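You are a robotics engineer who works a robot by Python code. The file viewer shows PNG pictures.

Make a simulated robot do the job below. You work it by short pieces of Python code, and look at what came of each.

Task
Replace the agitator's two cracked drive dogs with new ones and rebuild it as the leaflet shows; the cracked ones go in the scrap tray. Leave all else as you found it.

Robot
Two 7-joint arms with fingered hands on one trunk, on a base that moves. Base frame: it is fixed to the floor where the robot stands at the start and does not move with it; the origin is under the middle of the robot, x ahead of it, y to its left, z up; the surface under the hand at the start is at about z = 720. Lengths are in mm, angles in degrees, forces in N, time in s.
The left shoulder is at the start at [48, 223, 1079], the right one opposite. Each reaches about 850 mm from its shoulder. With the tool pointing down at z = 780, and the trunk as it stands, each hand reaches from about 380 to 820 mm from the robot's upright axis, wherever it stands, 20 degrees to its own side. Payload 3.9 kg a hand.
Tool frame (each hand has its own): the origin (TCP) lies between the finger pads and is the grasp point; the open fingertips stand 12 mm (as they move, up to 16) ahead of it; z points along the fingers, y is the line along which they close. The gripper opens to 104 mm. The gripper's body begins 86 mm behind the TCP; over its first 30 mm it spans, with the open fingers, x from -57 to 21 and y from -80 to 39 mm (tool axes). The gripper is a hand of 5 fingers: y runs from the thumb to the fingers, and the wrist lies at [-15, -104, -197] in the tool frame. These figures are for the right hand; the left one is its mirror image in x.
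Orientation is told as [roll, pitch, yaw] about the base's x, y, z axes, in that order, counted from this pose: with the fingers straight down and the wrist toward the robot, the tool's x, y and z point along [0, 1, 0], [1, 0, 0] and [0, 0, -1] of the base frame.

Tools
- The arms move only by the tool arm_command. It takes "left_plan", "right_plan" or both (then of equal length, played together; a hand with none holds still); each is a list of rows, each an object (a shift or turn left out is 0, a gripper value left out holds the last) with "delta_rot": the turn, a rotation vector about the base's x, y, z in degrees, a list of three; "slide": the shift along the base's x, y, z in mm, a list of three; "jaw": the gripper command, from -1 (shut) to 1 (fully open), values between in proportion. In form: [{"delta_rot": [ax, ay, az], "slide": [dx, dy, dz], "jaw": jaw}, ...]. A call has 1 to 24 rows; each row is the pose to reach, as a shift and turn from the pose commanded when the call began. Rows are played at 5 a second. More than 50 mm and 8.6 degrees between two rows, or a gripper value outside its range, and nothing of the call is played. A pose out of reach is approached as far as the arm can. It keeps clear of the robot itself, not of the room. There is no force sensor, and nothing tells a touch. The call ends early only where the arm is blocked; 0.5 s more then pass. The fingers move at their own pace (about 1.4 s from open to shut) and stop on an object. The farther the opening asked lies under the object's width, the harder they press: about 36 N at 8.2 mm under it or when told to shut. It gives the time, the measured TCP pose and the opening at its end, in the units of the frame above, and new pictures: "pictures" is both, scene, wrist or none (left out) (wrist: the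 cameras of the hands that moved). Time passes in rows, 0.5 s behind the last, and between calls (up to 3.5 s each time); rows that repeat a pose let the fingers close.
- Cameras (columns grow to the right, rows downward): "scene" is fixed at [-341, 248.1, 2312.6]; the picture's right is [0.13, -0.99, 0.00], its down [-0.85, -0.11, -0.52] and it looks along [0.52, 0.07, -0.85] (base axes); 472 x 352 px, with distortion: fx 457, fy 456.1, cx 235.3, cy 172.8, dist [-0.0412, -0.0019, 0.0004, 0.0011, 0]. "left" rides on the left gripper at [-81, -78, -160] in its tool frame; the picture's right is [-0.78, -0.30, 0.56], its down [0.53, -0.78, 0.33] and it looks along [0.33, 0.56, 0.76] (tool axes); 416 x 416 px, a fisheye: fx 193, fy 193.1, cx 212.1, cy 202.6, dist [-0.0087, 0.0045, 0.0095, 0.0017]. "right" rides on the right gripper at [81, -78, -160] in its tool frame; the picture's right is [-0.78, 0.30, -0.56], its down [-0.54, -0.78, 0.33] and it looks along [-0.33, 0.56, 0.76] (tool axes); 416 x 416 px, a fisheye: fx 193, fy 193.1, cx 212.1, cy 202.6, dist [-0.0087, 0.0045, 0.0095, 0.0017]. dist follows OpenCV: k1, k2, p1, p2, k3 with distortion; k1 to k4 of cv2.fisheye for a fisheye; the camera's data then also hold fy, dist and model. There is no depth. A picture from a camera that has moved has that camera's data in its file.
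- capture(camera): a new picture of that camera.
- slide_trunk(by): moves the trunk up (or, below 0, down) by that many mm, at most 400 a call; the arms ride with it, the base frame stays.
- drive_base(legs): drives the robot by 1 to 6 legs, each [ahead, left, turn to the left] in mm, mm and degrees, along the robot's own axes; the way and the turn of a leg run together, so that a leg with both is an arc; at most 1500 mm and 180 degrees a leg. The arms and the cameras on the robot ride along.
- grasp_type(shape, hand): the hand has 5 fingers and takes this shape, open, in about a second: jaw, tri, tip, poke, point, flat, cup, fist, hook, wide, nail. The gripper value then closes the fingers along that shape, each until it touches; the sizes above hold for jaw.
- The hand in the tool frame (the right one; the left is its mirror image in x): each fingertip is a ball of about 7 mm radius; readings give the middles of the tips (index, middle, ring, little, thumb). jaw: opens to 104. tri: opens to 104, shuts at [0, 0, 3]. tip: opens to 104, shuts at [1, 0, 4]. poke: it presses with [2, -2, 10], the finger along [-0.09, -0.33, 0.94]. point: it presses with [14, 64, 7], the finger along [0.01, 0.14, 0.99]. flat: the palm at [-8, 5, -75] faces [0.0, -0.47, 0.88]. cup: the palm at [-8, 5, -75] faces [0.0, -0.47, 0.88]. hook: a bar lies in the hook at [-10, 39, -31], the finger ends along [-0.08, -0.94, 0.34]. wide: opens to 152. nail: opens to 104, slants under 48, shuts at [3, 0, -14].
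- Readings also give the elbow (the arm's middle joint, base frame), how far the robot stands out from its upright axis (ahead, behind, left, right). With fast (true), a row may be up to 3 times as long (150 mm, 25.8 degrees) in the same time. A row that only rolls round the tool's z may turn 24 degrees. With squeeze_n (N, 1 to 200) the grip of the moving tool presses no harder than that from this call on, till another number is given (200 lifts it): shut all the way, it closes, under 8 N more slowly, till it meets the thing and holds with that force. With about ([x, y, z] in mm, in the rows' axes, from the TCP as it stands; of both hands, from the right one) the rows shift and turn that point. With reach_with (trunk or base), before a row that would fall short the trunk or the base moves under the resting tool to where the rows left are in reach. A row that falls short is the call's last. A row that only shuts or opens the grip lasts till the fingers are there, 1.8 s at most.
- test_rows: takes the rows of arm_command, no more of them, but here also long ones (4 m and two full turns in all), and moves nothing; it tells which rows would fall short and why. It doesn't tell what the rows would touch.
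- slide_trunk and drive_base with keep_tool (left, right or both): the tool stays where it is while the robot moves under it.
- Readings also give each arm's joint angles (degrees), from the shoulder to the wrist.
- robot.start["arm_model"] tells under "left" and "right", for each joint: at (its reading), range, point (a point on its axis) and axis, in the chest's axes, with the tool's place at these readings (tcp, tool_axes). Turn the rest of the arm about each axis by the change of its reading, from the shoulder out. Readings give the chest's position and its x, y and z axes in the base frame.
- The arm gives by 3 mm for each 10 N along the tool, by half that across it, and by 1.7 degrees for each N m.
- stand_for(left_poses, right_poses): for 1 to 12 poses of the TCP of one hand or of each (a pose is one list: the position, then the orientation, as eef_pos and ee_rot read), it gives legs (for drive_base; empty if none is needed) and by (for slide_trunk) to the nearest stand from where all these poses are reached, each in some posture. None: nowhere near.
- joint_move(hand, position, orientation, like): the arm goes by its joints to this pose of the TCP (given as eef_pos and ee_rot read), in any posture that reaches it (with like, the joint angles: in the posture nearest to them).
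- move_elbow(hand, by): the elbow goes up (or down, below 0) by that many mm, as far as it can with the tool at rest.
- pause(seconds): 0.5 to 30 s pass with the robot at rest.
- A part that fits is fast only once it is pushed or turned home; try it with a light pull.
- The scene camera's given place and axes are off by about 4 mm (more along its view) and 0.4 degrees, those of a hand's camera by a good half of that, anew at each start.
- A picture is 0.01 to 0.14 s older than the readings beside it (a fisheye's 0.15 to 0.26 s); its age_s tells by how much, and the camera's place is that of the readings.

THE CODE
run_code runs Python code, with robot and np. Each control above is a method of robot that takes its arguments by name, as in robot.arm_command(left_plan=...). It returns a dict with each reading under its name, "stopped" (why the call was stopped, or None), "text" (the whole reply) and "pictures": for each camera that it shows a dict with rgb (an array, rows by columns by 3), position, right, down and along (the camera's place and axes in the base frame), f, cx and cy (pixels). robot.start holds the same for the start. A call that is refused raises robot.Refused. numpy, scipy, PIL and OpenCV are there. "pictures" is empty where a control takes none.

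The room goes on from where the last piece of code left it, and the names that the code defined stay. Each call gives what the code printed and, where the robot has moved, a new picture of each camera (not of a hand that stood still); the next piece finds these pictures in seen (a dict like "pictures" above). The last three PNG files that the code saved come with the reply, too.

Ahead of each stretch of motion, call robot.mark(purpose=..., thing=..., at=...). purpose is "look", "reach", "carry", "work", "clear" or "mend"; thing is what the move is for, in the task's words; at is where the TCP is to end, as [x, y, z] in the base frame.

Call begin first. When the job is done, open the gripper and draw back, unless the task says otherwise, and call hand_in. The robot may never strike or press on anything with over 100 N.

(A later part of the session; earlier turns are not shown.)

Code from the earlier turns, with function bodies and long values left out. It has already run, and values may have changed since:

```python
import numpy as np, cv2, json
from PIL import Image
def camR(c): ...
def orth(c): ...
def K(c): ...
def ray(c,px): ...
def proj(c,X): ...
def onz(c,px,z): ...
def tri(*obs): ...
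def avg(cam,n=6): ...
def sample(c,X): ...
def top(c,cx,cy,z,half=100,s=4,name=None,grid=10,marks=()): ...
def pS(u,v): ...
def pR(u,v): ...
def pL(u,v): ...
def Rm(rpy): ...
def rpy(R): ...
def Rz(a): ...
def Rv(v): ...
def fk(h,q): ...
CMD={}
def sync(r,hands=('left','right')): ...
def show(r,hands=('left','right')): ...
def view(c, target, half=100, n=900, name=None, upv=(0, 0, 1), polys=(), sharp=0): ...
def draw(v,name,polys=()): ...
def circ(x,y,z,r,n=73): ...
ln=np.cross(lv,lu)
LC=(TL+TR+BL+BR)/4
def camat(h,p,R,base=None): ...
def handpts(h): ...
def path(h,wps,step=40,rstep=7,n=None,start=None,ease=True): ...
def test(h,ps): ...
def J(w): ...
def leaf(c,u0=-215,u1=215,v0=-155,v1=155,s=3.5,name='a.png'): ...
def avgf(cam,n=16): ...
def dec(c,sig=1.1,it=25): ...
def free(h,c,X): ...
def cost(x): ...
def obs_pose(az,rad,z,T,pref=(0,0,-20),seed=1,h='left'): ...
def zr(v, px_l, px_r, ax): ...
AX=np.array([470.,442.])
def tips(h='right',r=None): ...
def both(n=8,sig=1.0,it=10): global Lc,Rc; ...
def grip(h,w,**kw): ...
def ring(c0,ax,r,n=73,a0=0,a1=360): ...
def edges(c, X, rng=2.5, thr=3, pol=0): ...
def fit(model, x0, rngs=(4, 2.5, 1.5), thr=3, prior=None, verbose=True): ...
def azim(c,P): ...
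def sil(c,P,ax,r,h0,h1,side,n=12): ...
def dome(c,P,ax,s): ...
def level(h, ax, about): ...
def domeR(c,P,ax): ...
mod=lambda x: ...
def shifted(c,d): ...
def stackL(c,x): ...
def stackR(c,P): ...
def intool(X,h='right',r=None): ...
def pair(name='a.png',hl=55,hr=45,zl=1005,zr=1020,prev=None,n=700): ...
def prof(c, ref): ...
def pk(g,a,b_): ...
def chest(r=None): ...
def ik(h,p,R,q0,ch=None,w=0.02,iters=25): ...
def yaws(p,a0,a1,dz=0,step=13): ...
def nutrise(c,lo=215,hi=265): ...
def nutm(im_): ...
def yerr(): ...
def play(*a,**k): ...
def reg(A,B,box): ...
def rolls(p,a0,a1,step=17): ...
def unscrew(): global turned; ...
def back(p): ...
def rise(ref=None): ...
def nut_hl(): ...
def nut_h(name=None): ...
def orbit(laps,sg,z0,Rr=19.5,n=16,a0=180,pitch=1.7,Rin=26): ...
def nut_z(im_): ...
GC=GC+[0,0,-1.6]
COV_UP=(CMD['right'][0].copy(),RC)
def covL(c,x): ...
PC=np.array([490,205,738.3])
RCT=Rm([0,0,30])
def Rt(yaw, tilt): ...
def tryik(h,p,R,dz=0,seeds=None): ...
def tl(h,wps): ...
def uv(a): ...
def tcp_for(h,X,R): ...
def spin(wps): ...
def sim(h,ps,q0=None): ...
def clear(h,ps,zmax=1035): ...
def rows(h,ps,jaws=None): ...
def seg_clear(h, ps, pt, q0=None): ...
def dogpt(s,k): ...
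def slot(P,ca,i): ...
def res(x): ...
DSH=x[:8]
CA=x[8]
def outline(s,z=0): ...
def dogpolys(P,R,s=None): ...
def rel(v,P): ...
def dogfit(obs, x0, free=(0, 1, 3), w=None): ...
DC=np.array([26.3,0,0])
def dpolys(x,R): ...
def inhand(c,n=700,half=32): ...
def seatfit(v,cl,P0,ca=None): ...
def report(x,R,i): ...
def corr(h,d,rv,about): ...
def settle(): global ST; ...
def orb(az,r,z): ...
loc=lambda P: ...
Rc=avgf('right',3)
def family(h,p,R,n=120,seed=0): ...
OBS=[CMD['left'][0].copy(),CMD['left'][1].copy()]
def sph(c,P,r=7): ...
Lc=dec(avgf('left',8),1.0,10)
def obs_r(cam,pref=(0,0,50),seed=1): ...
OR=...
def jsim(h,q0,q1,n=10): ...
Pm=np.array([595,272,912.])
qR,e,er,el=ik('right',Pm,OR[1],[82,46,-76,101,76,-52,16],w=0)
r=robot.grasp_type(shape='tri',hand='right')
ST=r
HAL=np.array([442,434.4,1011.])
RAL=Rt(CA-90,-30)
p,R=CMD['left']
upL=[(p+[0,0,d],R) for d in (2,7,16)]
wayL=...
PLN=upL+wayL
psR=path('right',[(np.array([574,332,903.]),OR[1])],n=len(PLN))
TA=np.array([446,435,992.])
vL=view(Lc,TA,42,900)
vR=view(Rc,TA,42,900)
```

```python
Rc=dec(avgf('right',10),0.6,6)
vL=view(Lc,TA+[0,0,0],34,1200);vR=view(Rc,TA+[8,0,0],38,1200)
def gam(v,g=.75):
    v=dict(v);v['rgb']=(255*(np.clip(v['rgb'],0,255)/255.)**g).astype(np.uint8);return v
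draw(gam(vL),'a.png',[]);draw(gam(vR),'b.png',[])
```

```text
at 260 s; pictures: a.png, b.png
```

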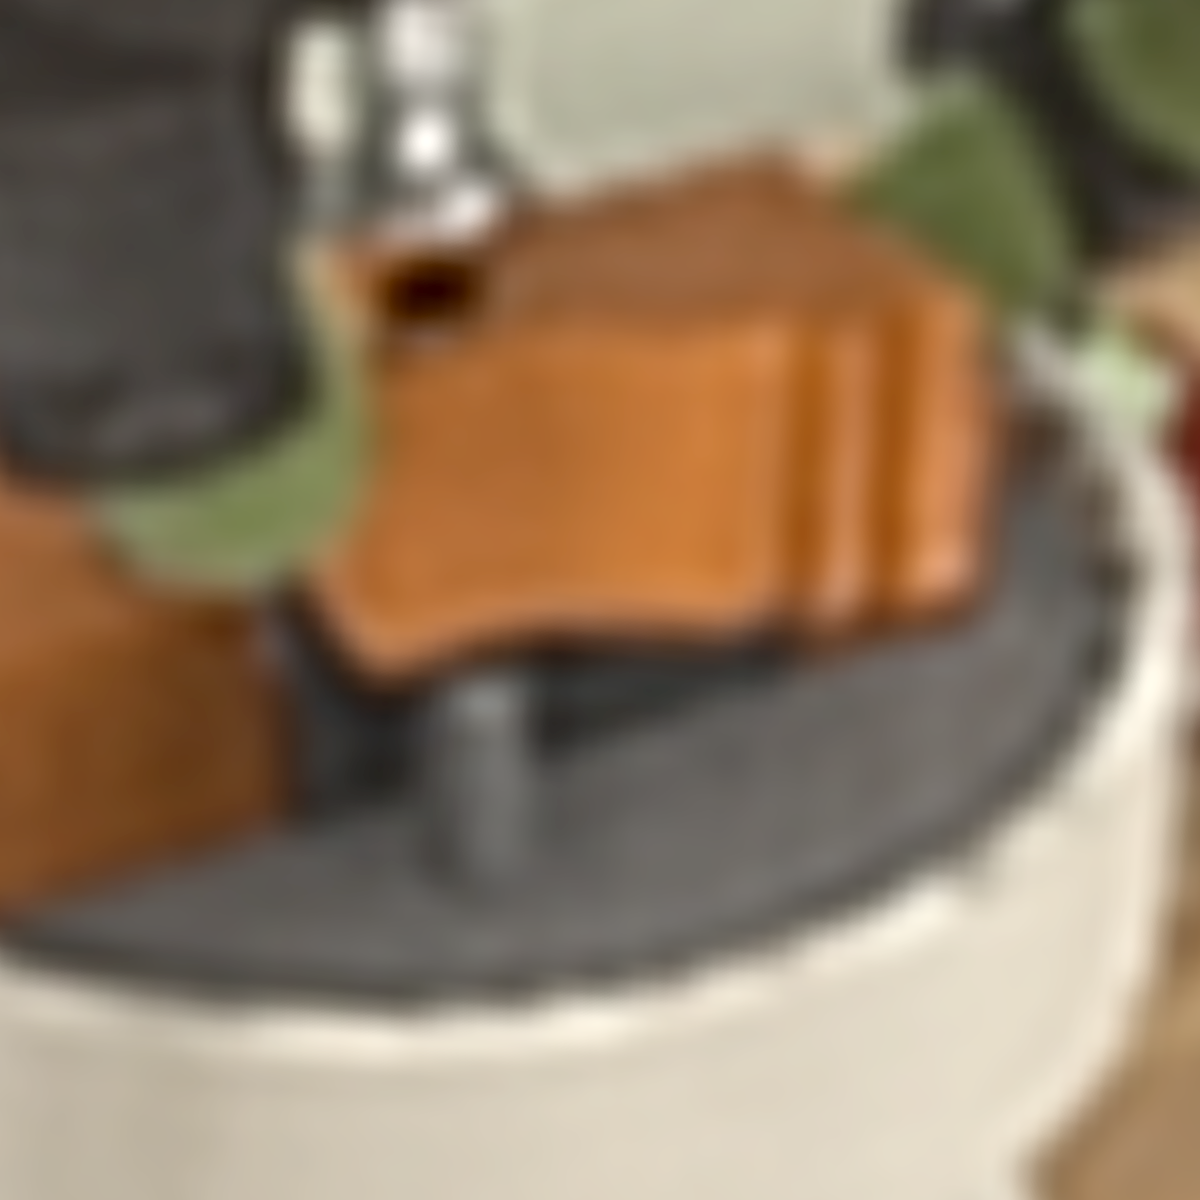

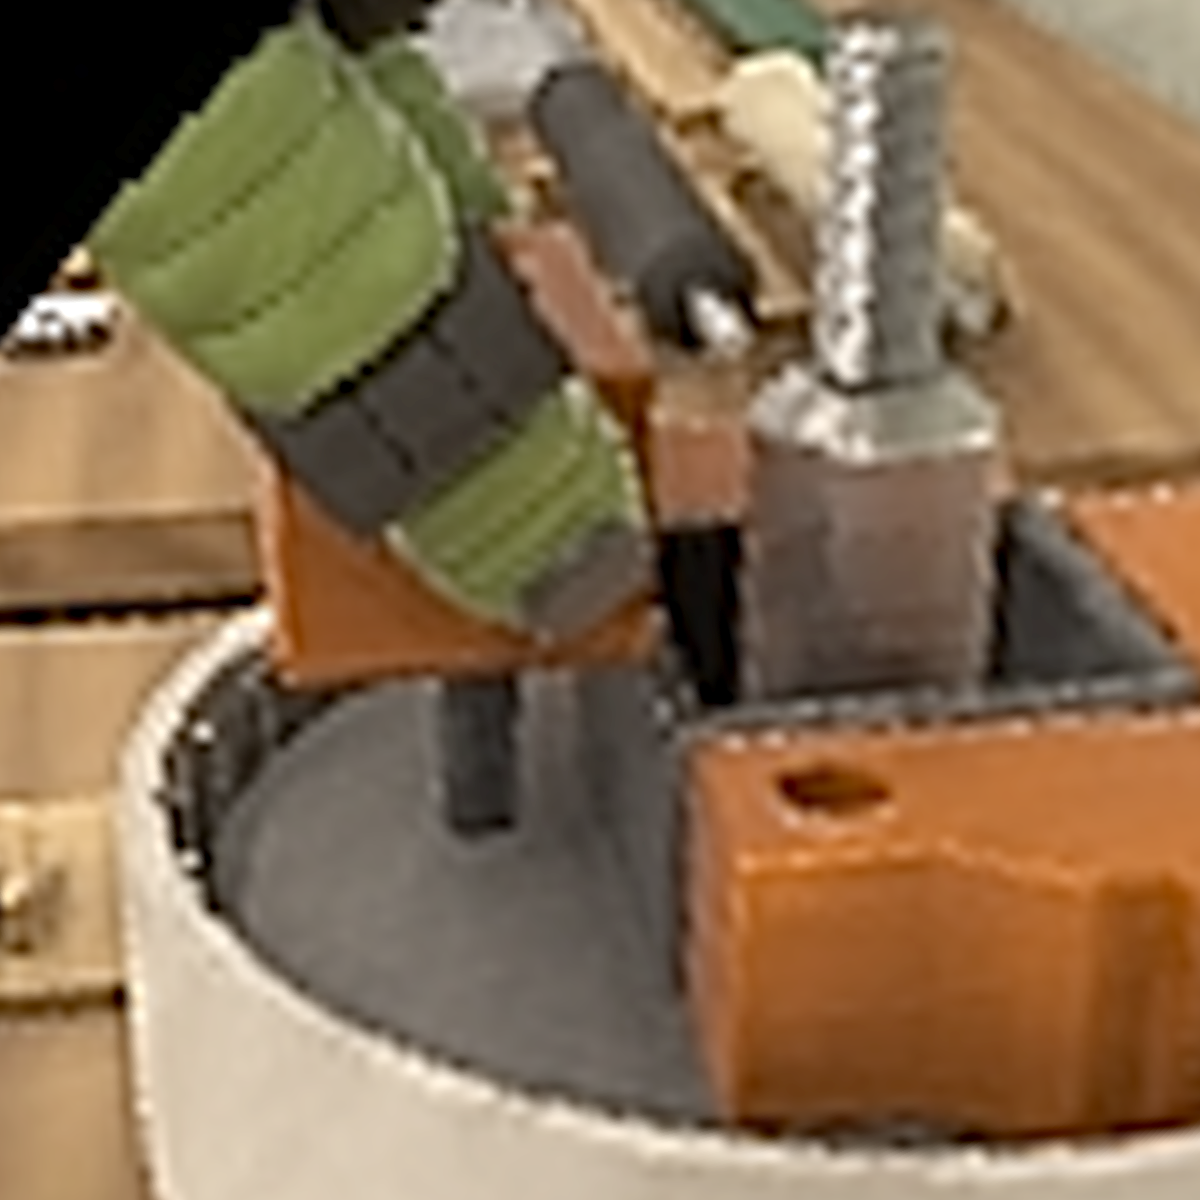

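```python
PR_=seatfit(vR,[(3,'hole',835,790),(3,'ni',692,740),(3,'no',738,866),(2,'holeb',481,820),(0,'wi',1065,500),(1,'wi',655,530)],np.array([470,442,988.7]))
PL_=seatfit(vL,[(2,'holeb',480,868),(1,'wib',288,820)],np.array([470,442,988.7]))
def shifted(v,P):
    v=dict(v);v['position']=np.array(v['position'])-P;return v
sL=shifted(vL,PL_);sR=shifted(vR,PR_)
obs=[(sL,'hole',432,290),(sL,'wi',790,145),(sL,'wo',1000,290),(sL,'nob',378,692),(sL,'wob',975,615),(sR,'ni',568,222),(sR,'wi',652,372),(sR,'wib',655,650),(sR,'wob',283,688)]
x0=np.r_[Rz(CA+180)@DC+[0,0,24],CA+180,0,0]
x,R_=dogfit(obs,x0,free=(0,1,2,3));report(x,R_,2)
x2,R2_=dogfit(obs,x0,free=(0,1,2,3,4,5));report(x2,R2_,2)
seat=sum([dogpolys(*slot([0,0,0],CA,i)) for i in (0,1,3)],[])+[circ(DSH[5],DSH[6],z,2.5,25)@Rz(CA+180).T for z in (-16.8,-3.5)]
draw(gam(sL),'a.png',dpolys(x2,R2_)+seat);draw(gam(sR),'b.png',dpolys(x2,R2_)+seat)
```

```text
seat [471.79 442.44 988.99] rms 1.27
seat [471.94 440.9  990.96] rms 0.18
dog [-26.17  -6.27  21.81 197.13   0.     0.  ] rms mm 0.78
hole off (n,t,z) top [ 0.49 -1.86 21.81] bottom [ 0.49 -1.86 21.81] rot (n,t,z) [ 0.    0.   -0.33]
dog [-26.18  -6.3   21.86 197.34  -0.42  -0.1 ] rms mm 0.77
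hole off (n,t,z) top [ 0.54 -1.84 21.92] bottom [ 0.57 -1.96 21.92] rot (n,t,z) [-0.42 -0.1  -0.12]
at 260 s; pictures: a.png, b.png
```

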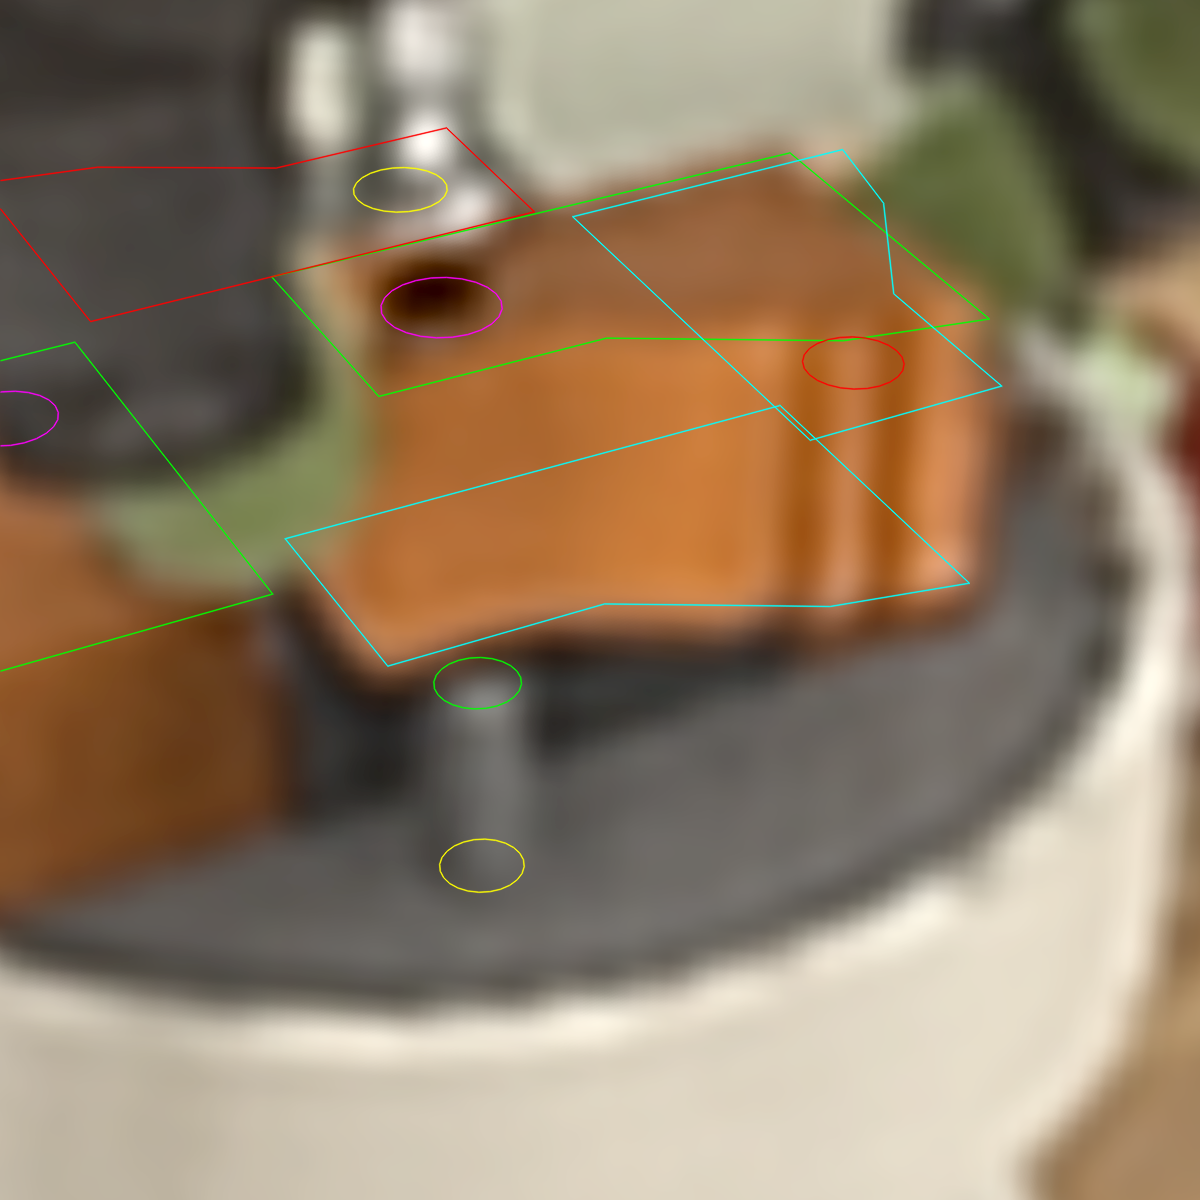

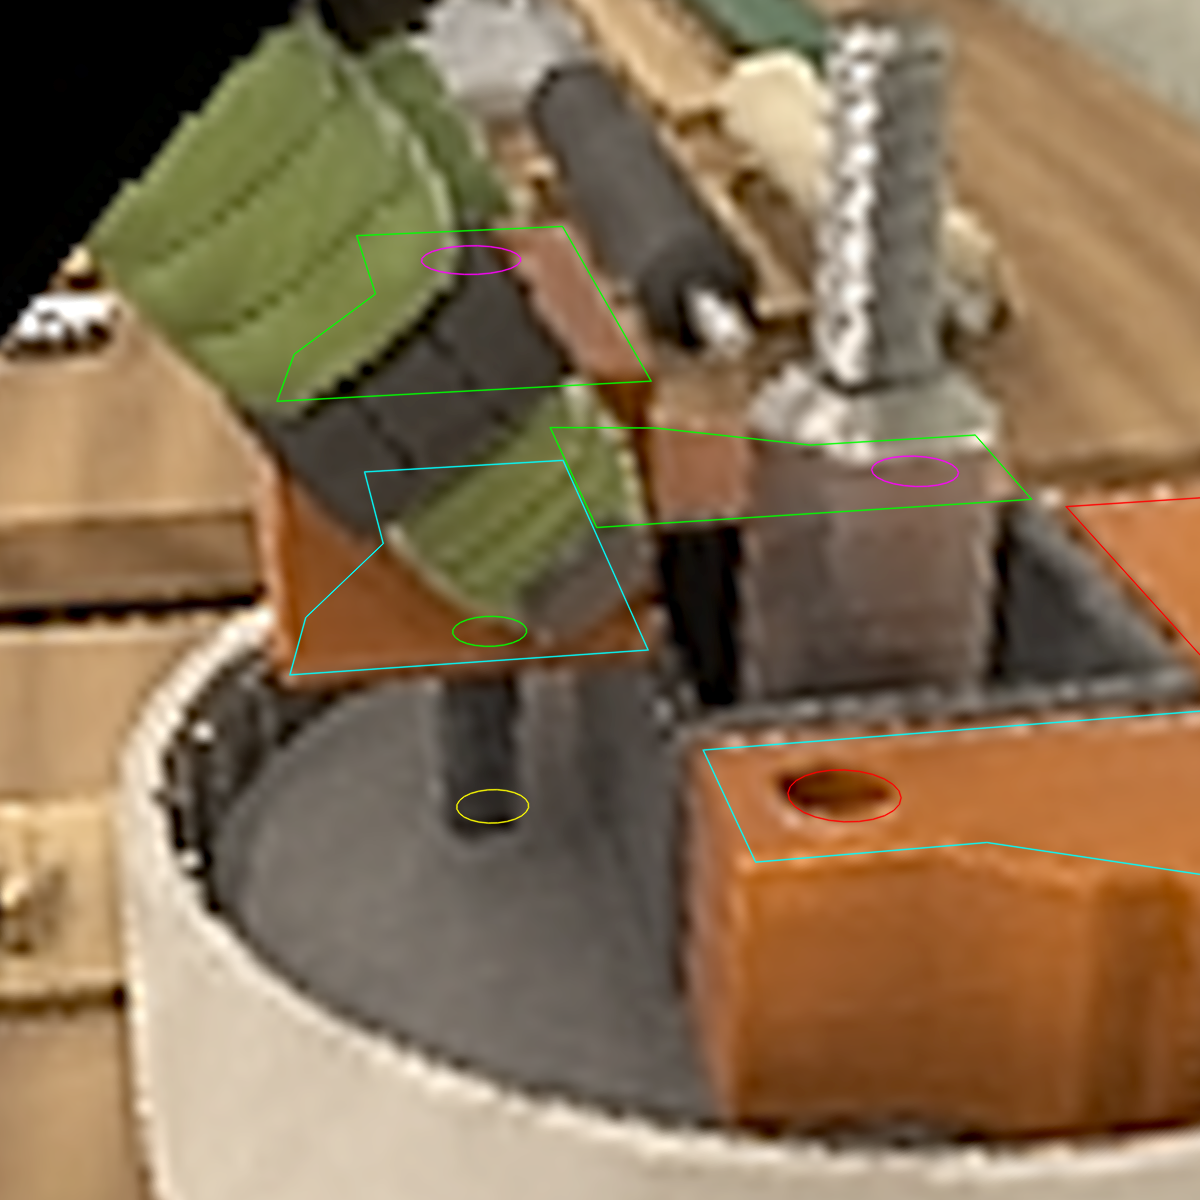

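```python
DSH0=DSH.copy();DSH[7]=17.9
PR_=seatfit(vR,[(3,'hole',835,790),(3,'ni',692,740),(3,'no',738,866),(2,'holeb',481,820),(0,'wi',1065,500)],np.array([470,442,988.7]))
PL_=seatfit(vL,[(2,'holeb',480,868),(1,'wib',288,820)],np.array([470,442,988.7]))
sL=shifted(vL,PL_);sR=shifted(vR,PR_)
obs=[(sL,'hole',432,290),(sL,'wi',790,145),(sL,'wo',1000,295),(sL,'nob',378,685),(sL,'wob',975,608),(sR,'ni',568,222),(sR,'wi',652,372),(sR,'wib',655,652),(sR,'wob',283,688)]
x,R_=dogfit(obs,x0,free=(0,1,2,3));report(x,R_,2)
x2,R2_=dogfit(obs,x0,free=(0,1,2,3,4,5));report(x2,R2_,2)
seat=sum([dogpolys(*slot([0,0,0],CA,i)) for i in (0,1,3)],[])+[circ(DSH[5],DSH[6],z,2.5,25)@Rz(CA+180).T for z in (-17.9,-3.5)]
draw(gam(sL),'a.png',dpolys(x2,R2_)+seat);draw(gam(sR),'b.png',dpolys(x2,R2_)+seat)
```

```text
seat [471.35 439.67 990.55] rms 0.23
seat [472.41 440.85 991.72] rms 0.18
dog [-25.6   -6.18  21.39 197.15   0.     0.  ] rms mm 0.6
hole off (n,t,z) top [-0.08 -1.77 21.39] bottom [-0.08 -1.77 21.39] rot (n,t,z) [ 0.   0.  -0.3]
dog [-25.63  -6.19  21.36 196.94   0.31   0.51] rms mm 0.59
hole off (n,t,z) top [-0.07 -1.77 21.32] bottom [-0.23 -1.67 21.33] rot (n,t,z) [ 0.31  0.5  -0.51]
at 260 s; pictures: a.png, b.png
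```

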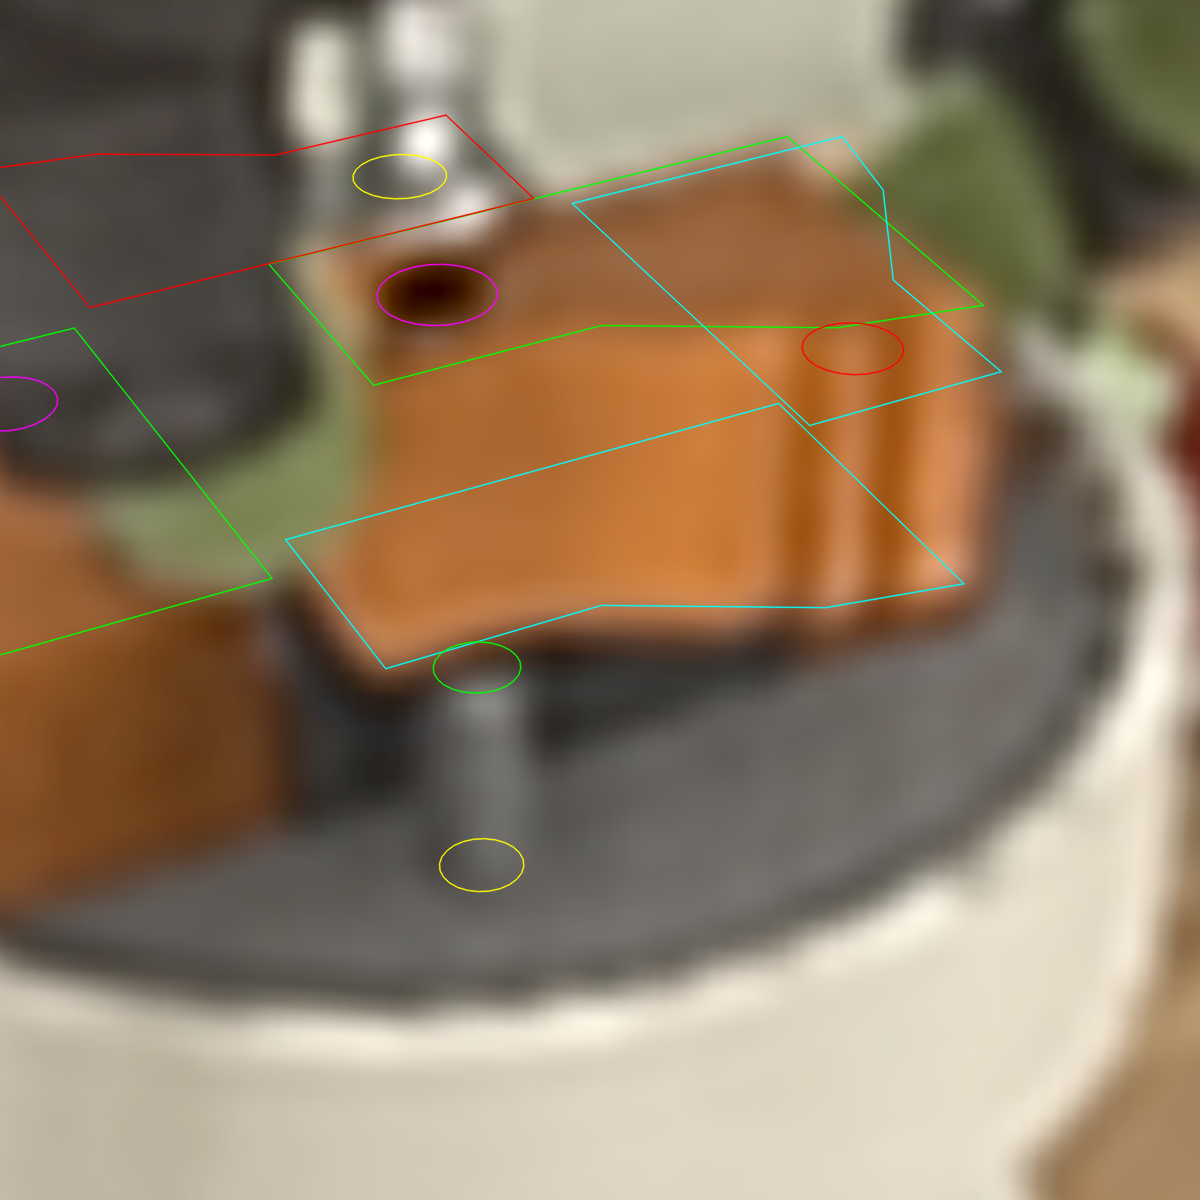

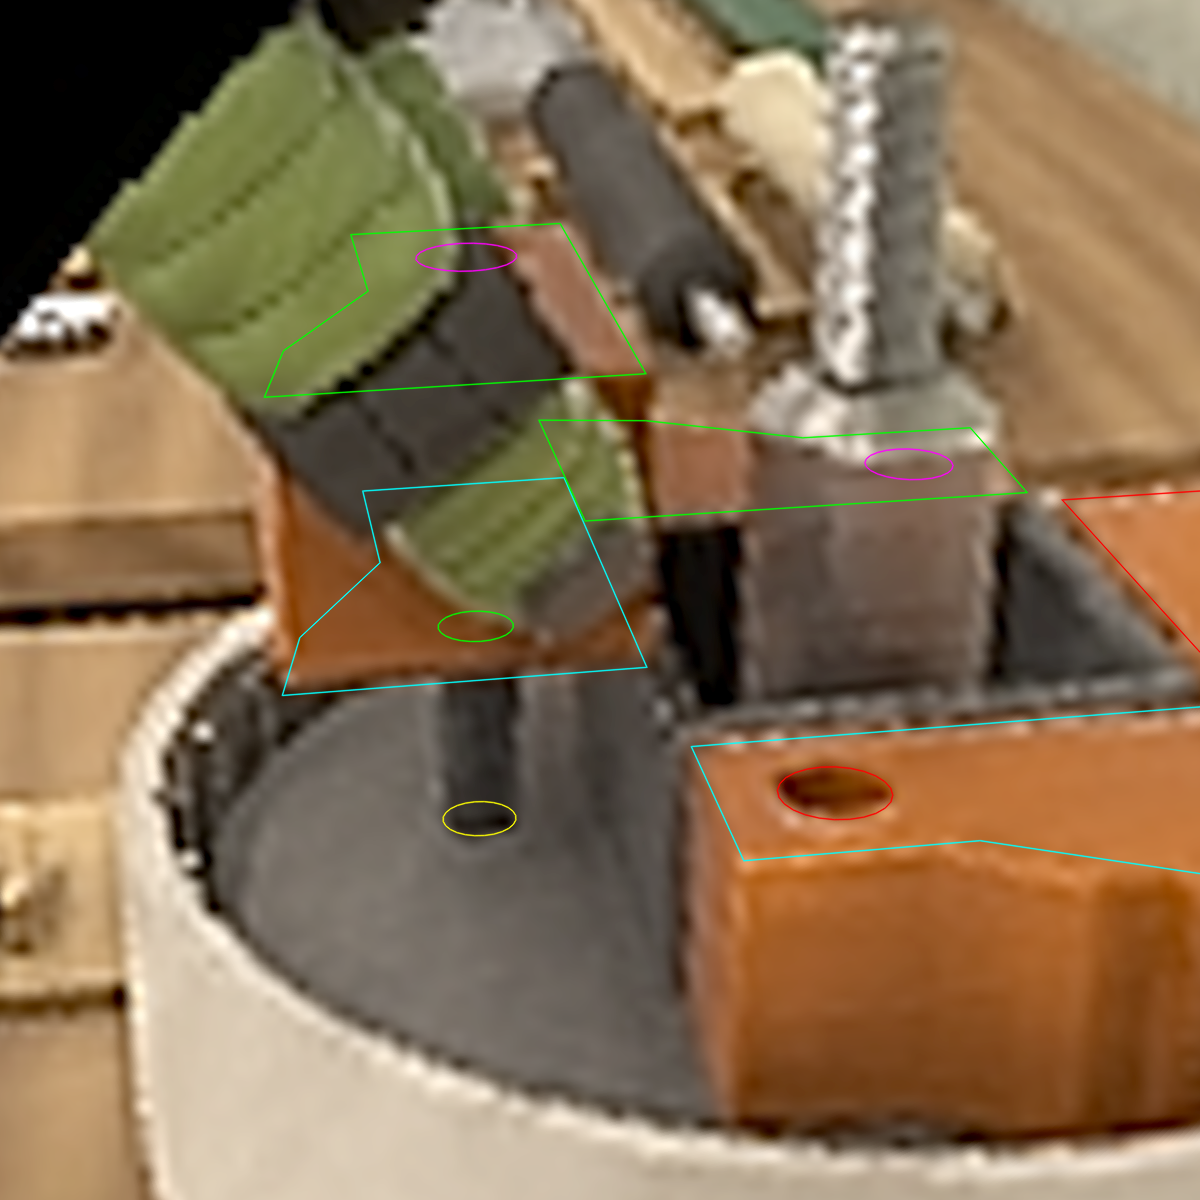

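```python
RsA=Rz(CA+180)
p,R=CMD['left'];d=RsA@[0.45,1.8,-2.5]
play({'left':[(p+d*.5,R),(p+d,R)]})
settle()
def lookA(name='a.png'):
    global Lc,Rc,vL,vR
    Lc=dec(avgf('left',8),1.0,15);Rc=dec(avgf('right',6),0.6,6)
    vL=view(Lc,TA,34,900);vR=view(Rc,TA+[8,0,0],38,900)
    Image.fromarray(np.hstack([gam(vL)['rgb'],gam(vR)['rgb']])).save(name)
lookA()
```

```text
left [442.8, 431.6, 1009.4] [29.9, -0.2, -72.6] w 27.7 q [67.5, 36.1, -35.8, 125.3, 74.5, -87.9, -27.7] el [198.0, 693.3, 987.8]
t 261.8 stopped None base [47.8, 221.0, 17.2] chest [48.9, 220.1, 1104.2]
 err [ 0.69 -0.95  0.9 ] [-0.22  0.04 -0.05]
at 262 s; pictures: scene, a.png
```

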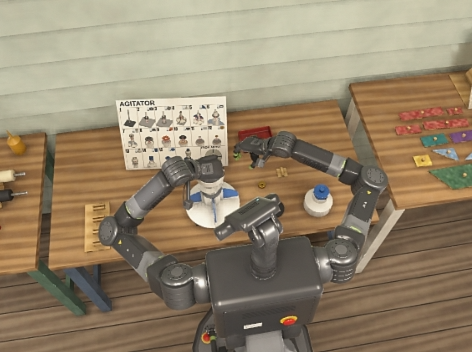

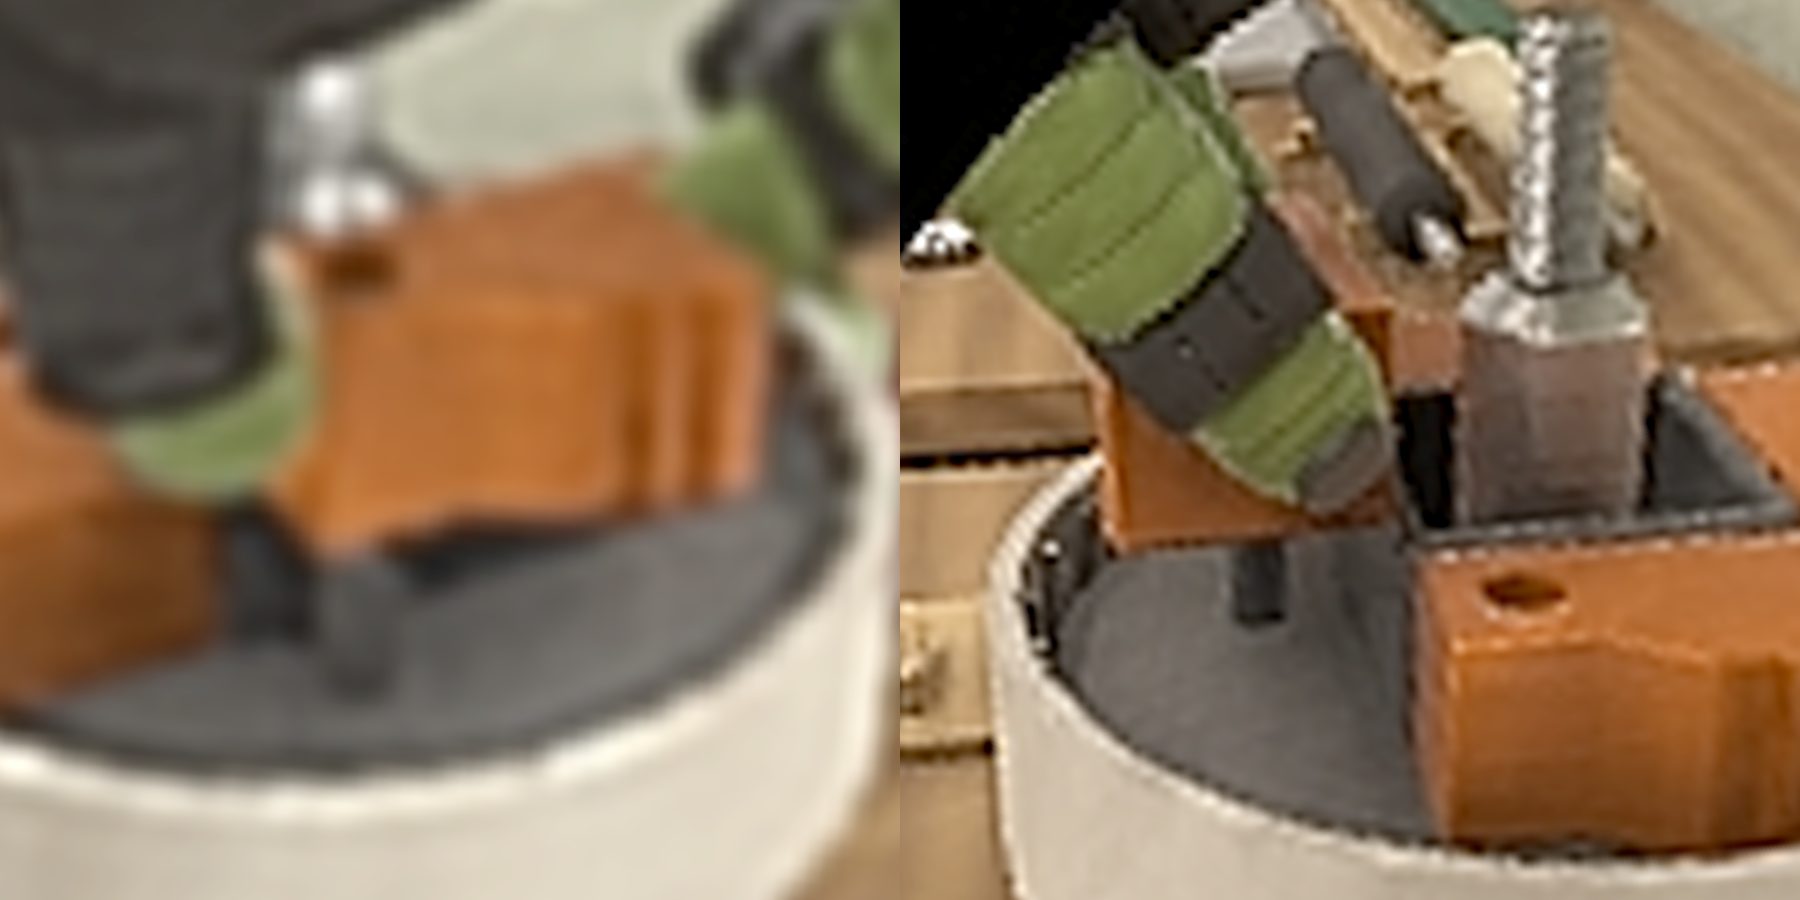

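```python
p,R=CMD['left'];d=RsA@[0.2,-0.3,0]
play({'left':[(p+d*min(1,k/2.5)+[0,0,-k],R) for k in (1,2.5,4,5.5,7,8.5,10,11)]})
settle();lookA()
```

```text
left [442.0, 432.1, 997.3] [29.9, -0.2, -72.6] w 28.4 q [65.7, 36.7, -36.2, 125.8, 73.4, -86.7, -28.4] el [194.2, 694.8, 977.0]
t 264.3 stopped None base [47.8, 221.0, 17.2] chest [48.9, 220.1, 1104.2]
 err [ 0.17 -0.67 -0.2 ] [-0.22  0.04 -0.05]
at 265 s; pictures: scene, left, a.png
```

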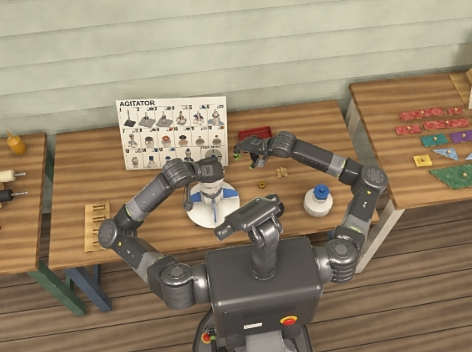

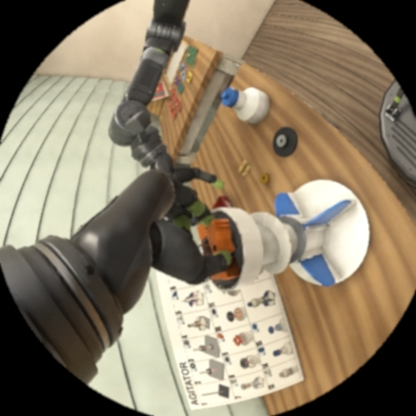

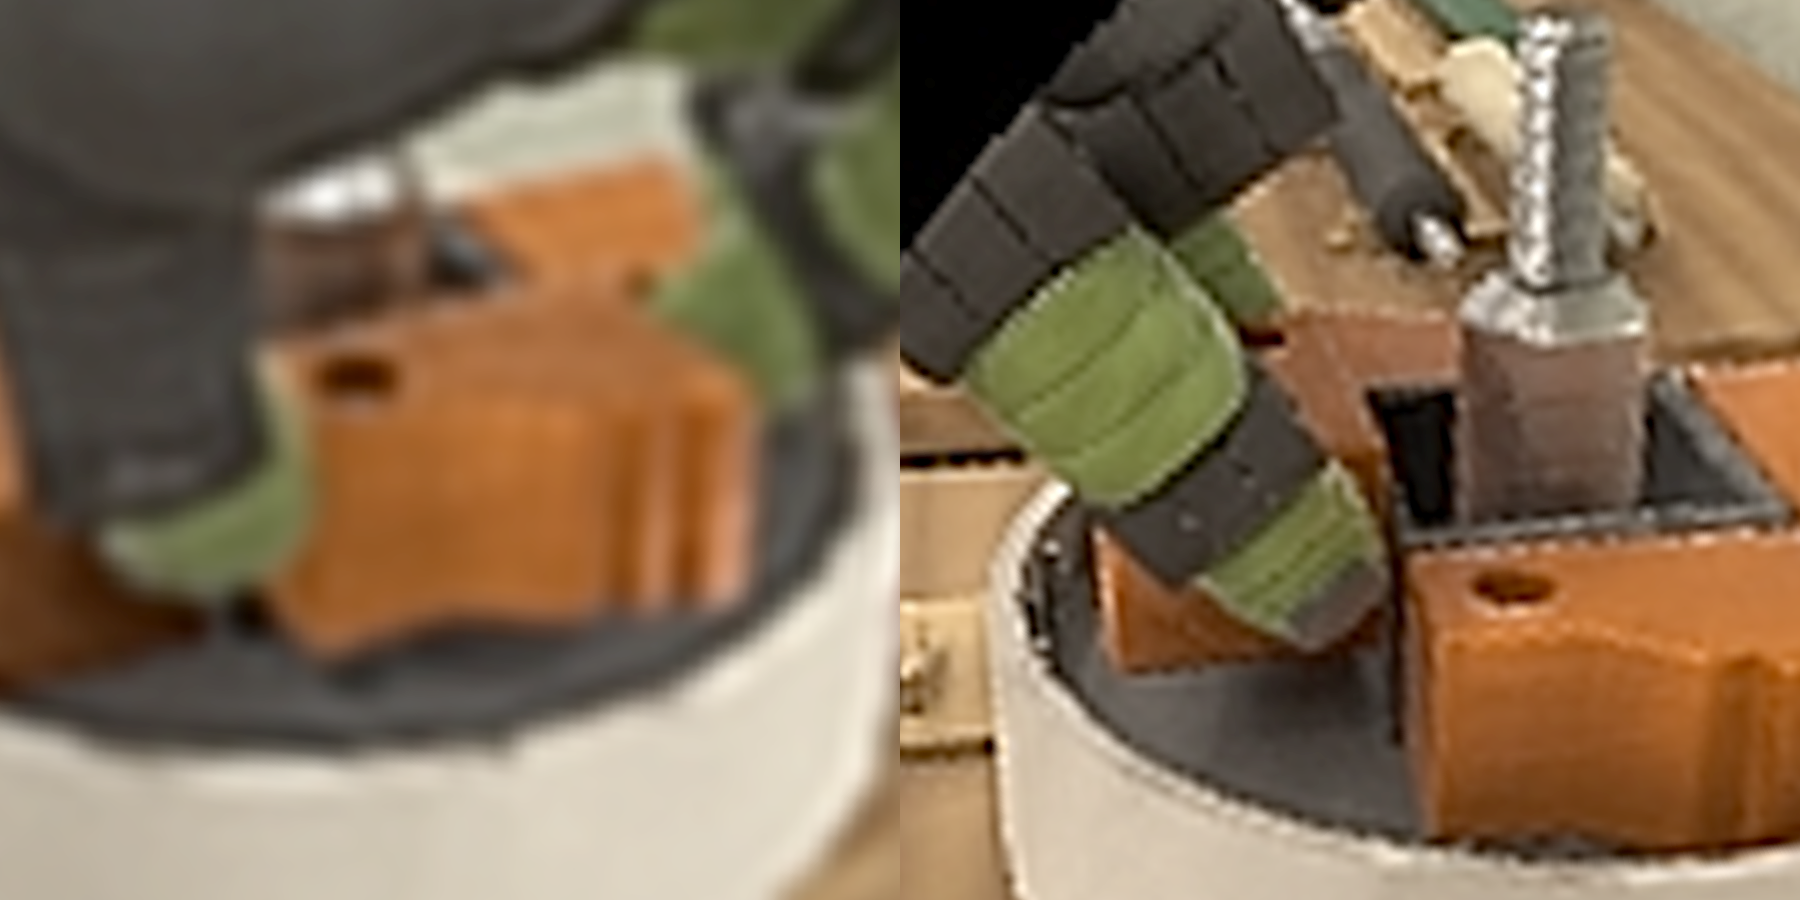

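```python
p,R=CMD['left']
play({'left':[(p+[0,0,-k],R) for k in (1,2.5,4,5.5,7,8)]})
settle();lookA()
```

```text
left [442.1, 432.6, 990.0] [29.9, -0.2, -72.6] w 28.3 q [64.3, 37.3, -36.4, 126.3, 72.7, -85.8, -28.9] el [190.8, 695.3, 971.6]
t 266.3 stopped None base [47.8, 221.0, 17.2] chest [48.8, 220.0, 1104.2]
 err [ 0.27 -0.17  0.5 ] [-0.22  0.04 -0.05]
at 267 s; pictures: scene, left, a.png
```

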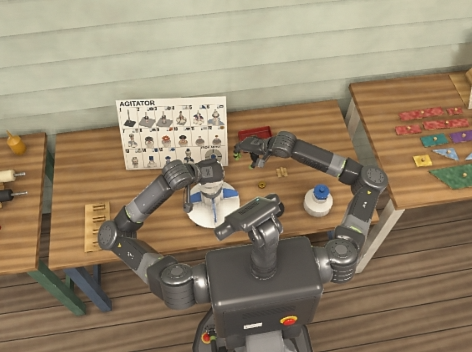

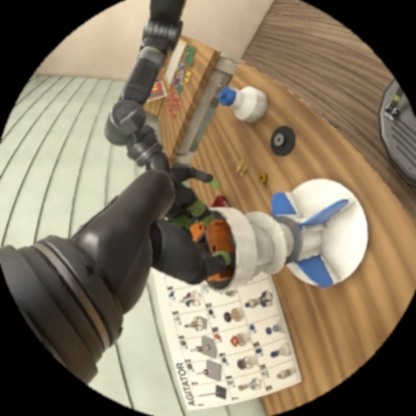

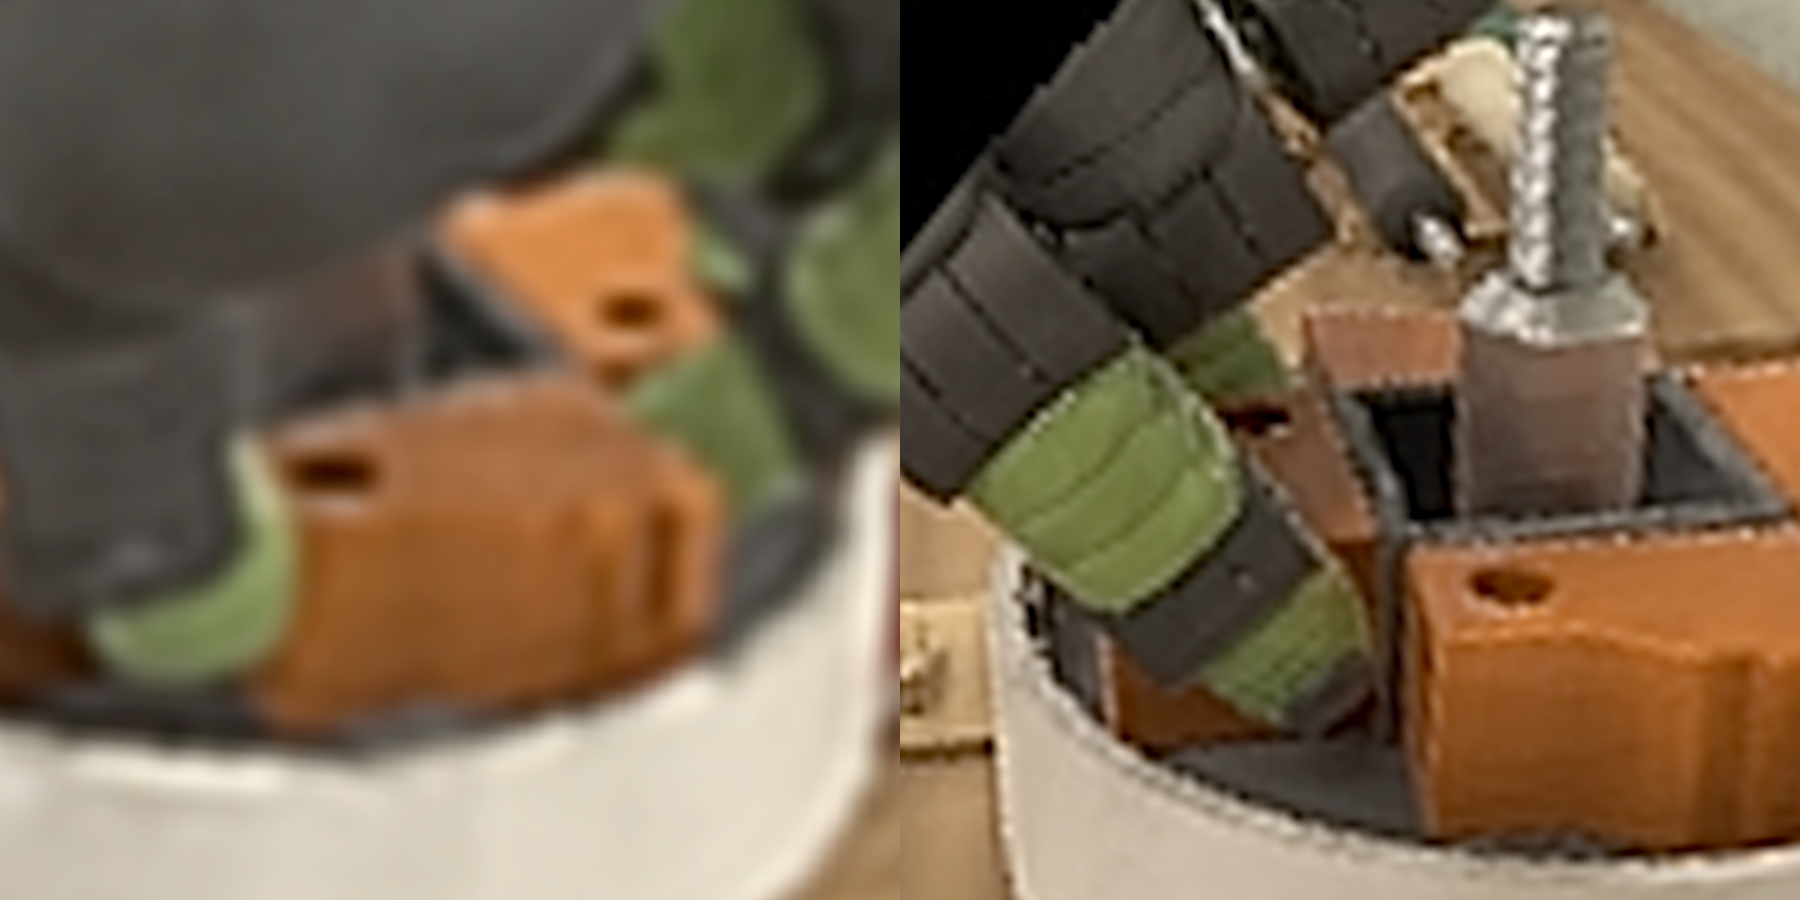

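```python
p,R=CMD['left']
play({'left':[(p+[0,0,-.8],R),(p+[0,0,-1.5],R)]},quiet=True)
robot.mark(purpose='clear',thing='second new drive dog',at=[436,432,1030])
p,R=CMD['left']
play({'left':[(p+[0,0,.5],R),(p+[0,0,1.2],R),(p+[0,0,2],R),(p+[0,0,7],R),(p+[0,0,17],R),(p+RsA@[2,0,31],R),(p+RsA@[6,0,42],R)]},{'left':J(41)})
lookA()
```

```text
left [436.3, 430.0, 1030.9] [29.9, -0.2, -72.6] w 41.6 q [71.0, 35.5, -35.0, 125.2, 77.0, -90.1, -25.7] el [208.7, 692.5, 998.8]
t 270.1 stopped None base [47.8, 221.0, 17.2] chest [48.8, 219.9, 1104.2]
 err [ 0.19 -0.97  0.9 ] [-0.22  0.04 -0.05]
at 270 s; pictures: scene, left, a.png
```

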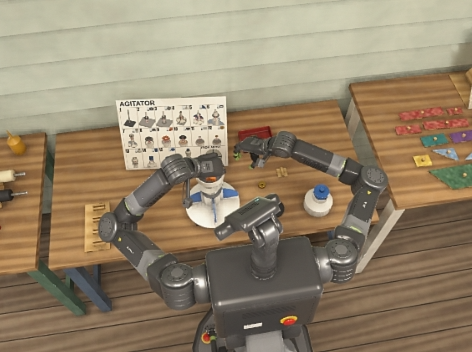

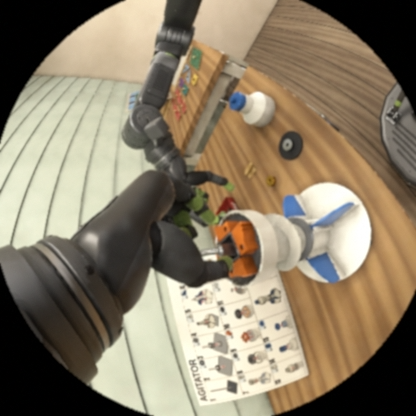

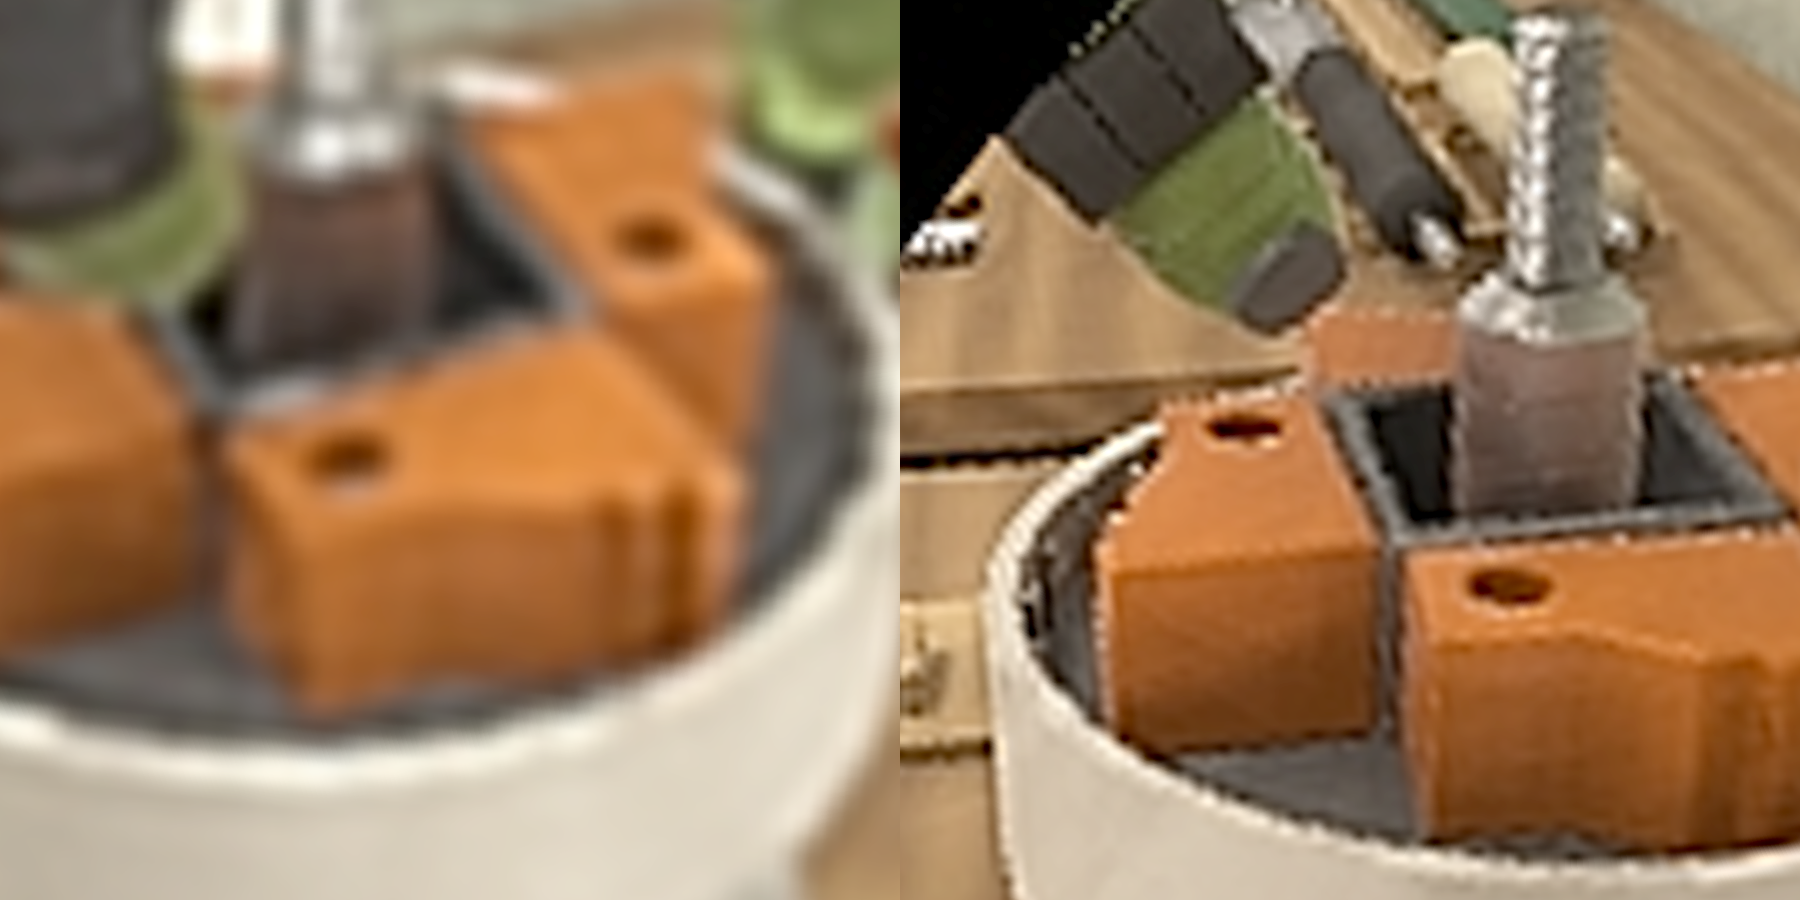

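```python
LAdone,RAdone=Lc,Rc
print(PC,rpy(RCT),GC,COV_UP)
p,R=CMD['left']
psL=path('left',[(np.array([425,490,1050.]),Rm([18,-5,-58])),(np.array([490,575,1010.]),Rm([-3,-13,-42])),tuple(OBS)],step=40)
psR=path('right',[(np.array([540,255,850.]),Rm([3,-3,42])),(PC+[0,0,32],RCT)],n=len(psL))
print(len(psL),clear('left',psL[2:],1030),clear('right',psR))
for pp in psL:
    H=pp[0]+handpts('left')@pp[1].T;print(pp[0].round(),H[:,2].min().round(),np.hypot(*(H[:,:2]-AX).T).min().round(),((H-LC)@ln).min().round())
test('left',psL);test('right',psR)
for h,ps in(('left',psL),('right',psR)):
    for o in sim(h,ps)[::3]: print(o[0].round(),round(o[1],1),round(o[2],1),o[3].round())
```

```text
[490.  205.  738.3] [ 0.  0. 30.] [ 468.6  442.4 1006.4] (array([ 468.6,  442.4, 1061.4]), array([[-0.34,  0.94,  0.03],
       [ 0.94,  0.34,  0.01],
       [ 0.  ,  0.03, -1.  ]]))
11 91 133
[ 433.  437. 1034.] 1025.0 45.0 329.0
[ 427.  455. 1043.] 1033.0 24.0 331.0
[ 425.  475. 1049.] 1037.0 16.0 328.0
[ 426.  496. 1050.] 1035.0 7.0 320.0
[ 435.  523. 1044.] 1027.0 20.0 303.0
[ 454.  550. 1034.] 1014.0 40.0 275.0
[ 475.  570. 1020.] 999.0 74.0 242.0
[ 496.  575. 1005.] 981.0 97.0 212.0
[520. 573. 981.] 955.0 120.0 178.0
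[544. 567. 953.] 925.0 141.0 142.0
[553. 563. 942.] 914.0 149.0 128.0
every row is in reach
left fingertips at the last pose, as now bent (base frame): [[576.0, 547.0, 947.0], [550.0, 590.0, 981.0], [557.0, 608.0, 983.0], [563.0, 620.0, 985.0], [531.0, 575.0, 930.0]]
every row is in reach
right fingertips at the last pose, as now bent (base frame): [[511.0, 227.0, 766.0], [520.0, 212.0, 766.0], [496.0, 180.0, 825.0], [502.0, 169.0, 832.0], [465.0, 190.0, 767.0]]
[ 72.  38. -35. 125.  79. -89. -24.] 0.0 0.0 [ 202.  701. 1008.]
[ 74.  48. -34. 119.  89. -86. -16.] 0.0 0.0 [ 158.  733. 1031.]
[ 69.  51. -34.  99.  96. -80. -23.] 0.0 0.0 [ 140.  737. 1019.]
[ 64.  42. -36.  81.  98. -72. -25.] 0.0 0.0 [171. 709. 982.]
[ 81.  40. -73. 103.  70. -55.  25.] 0.0 0.0 [ 456.  -93. 1035.]
[ 77.  46. -75. 114.  56. -61.  42.] 0.0 0.0 [ 438. -129. 1028.]
[ 72.  50. -78. 123.  44. -67.  56.] 0.0 0.0 [ 421. -151. 1012.]
[ 65.  52. -81. 128.  31. -72.  67.] 0.0 0.0 [ 404. -163.  988.]
at 270 s; pictures: scene
```

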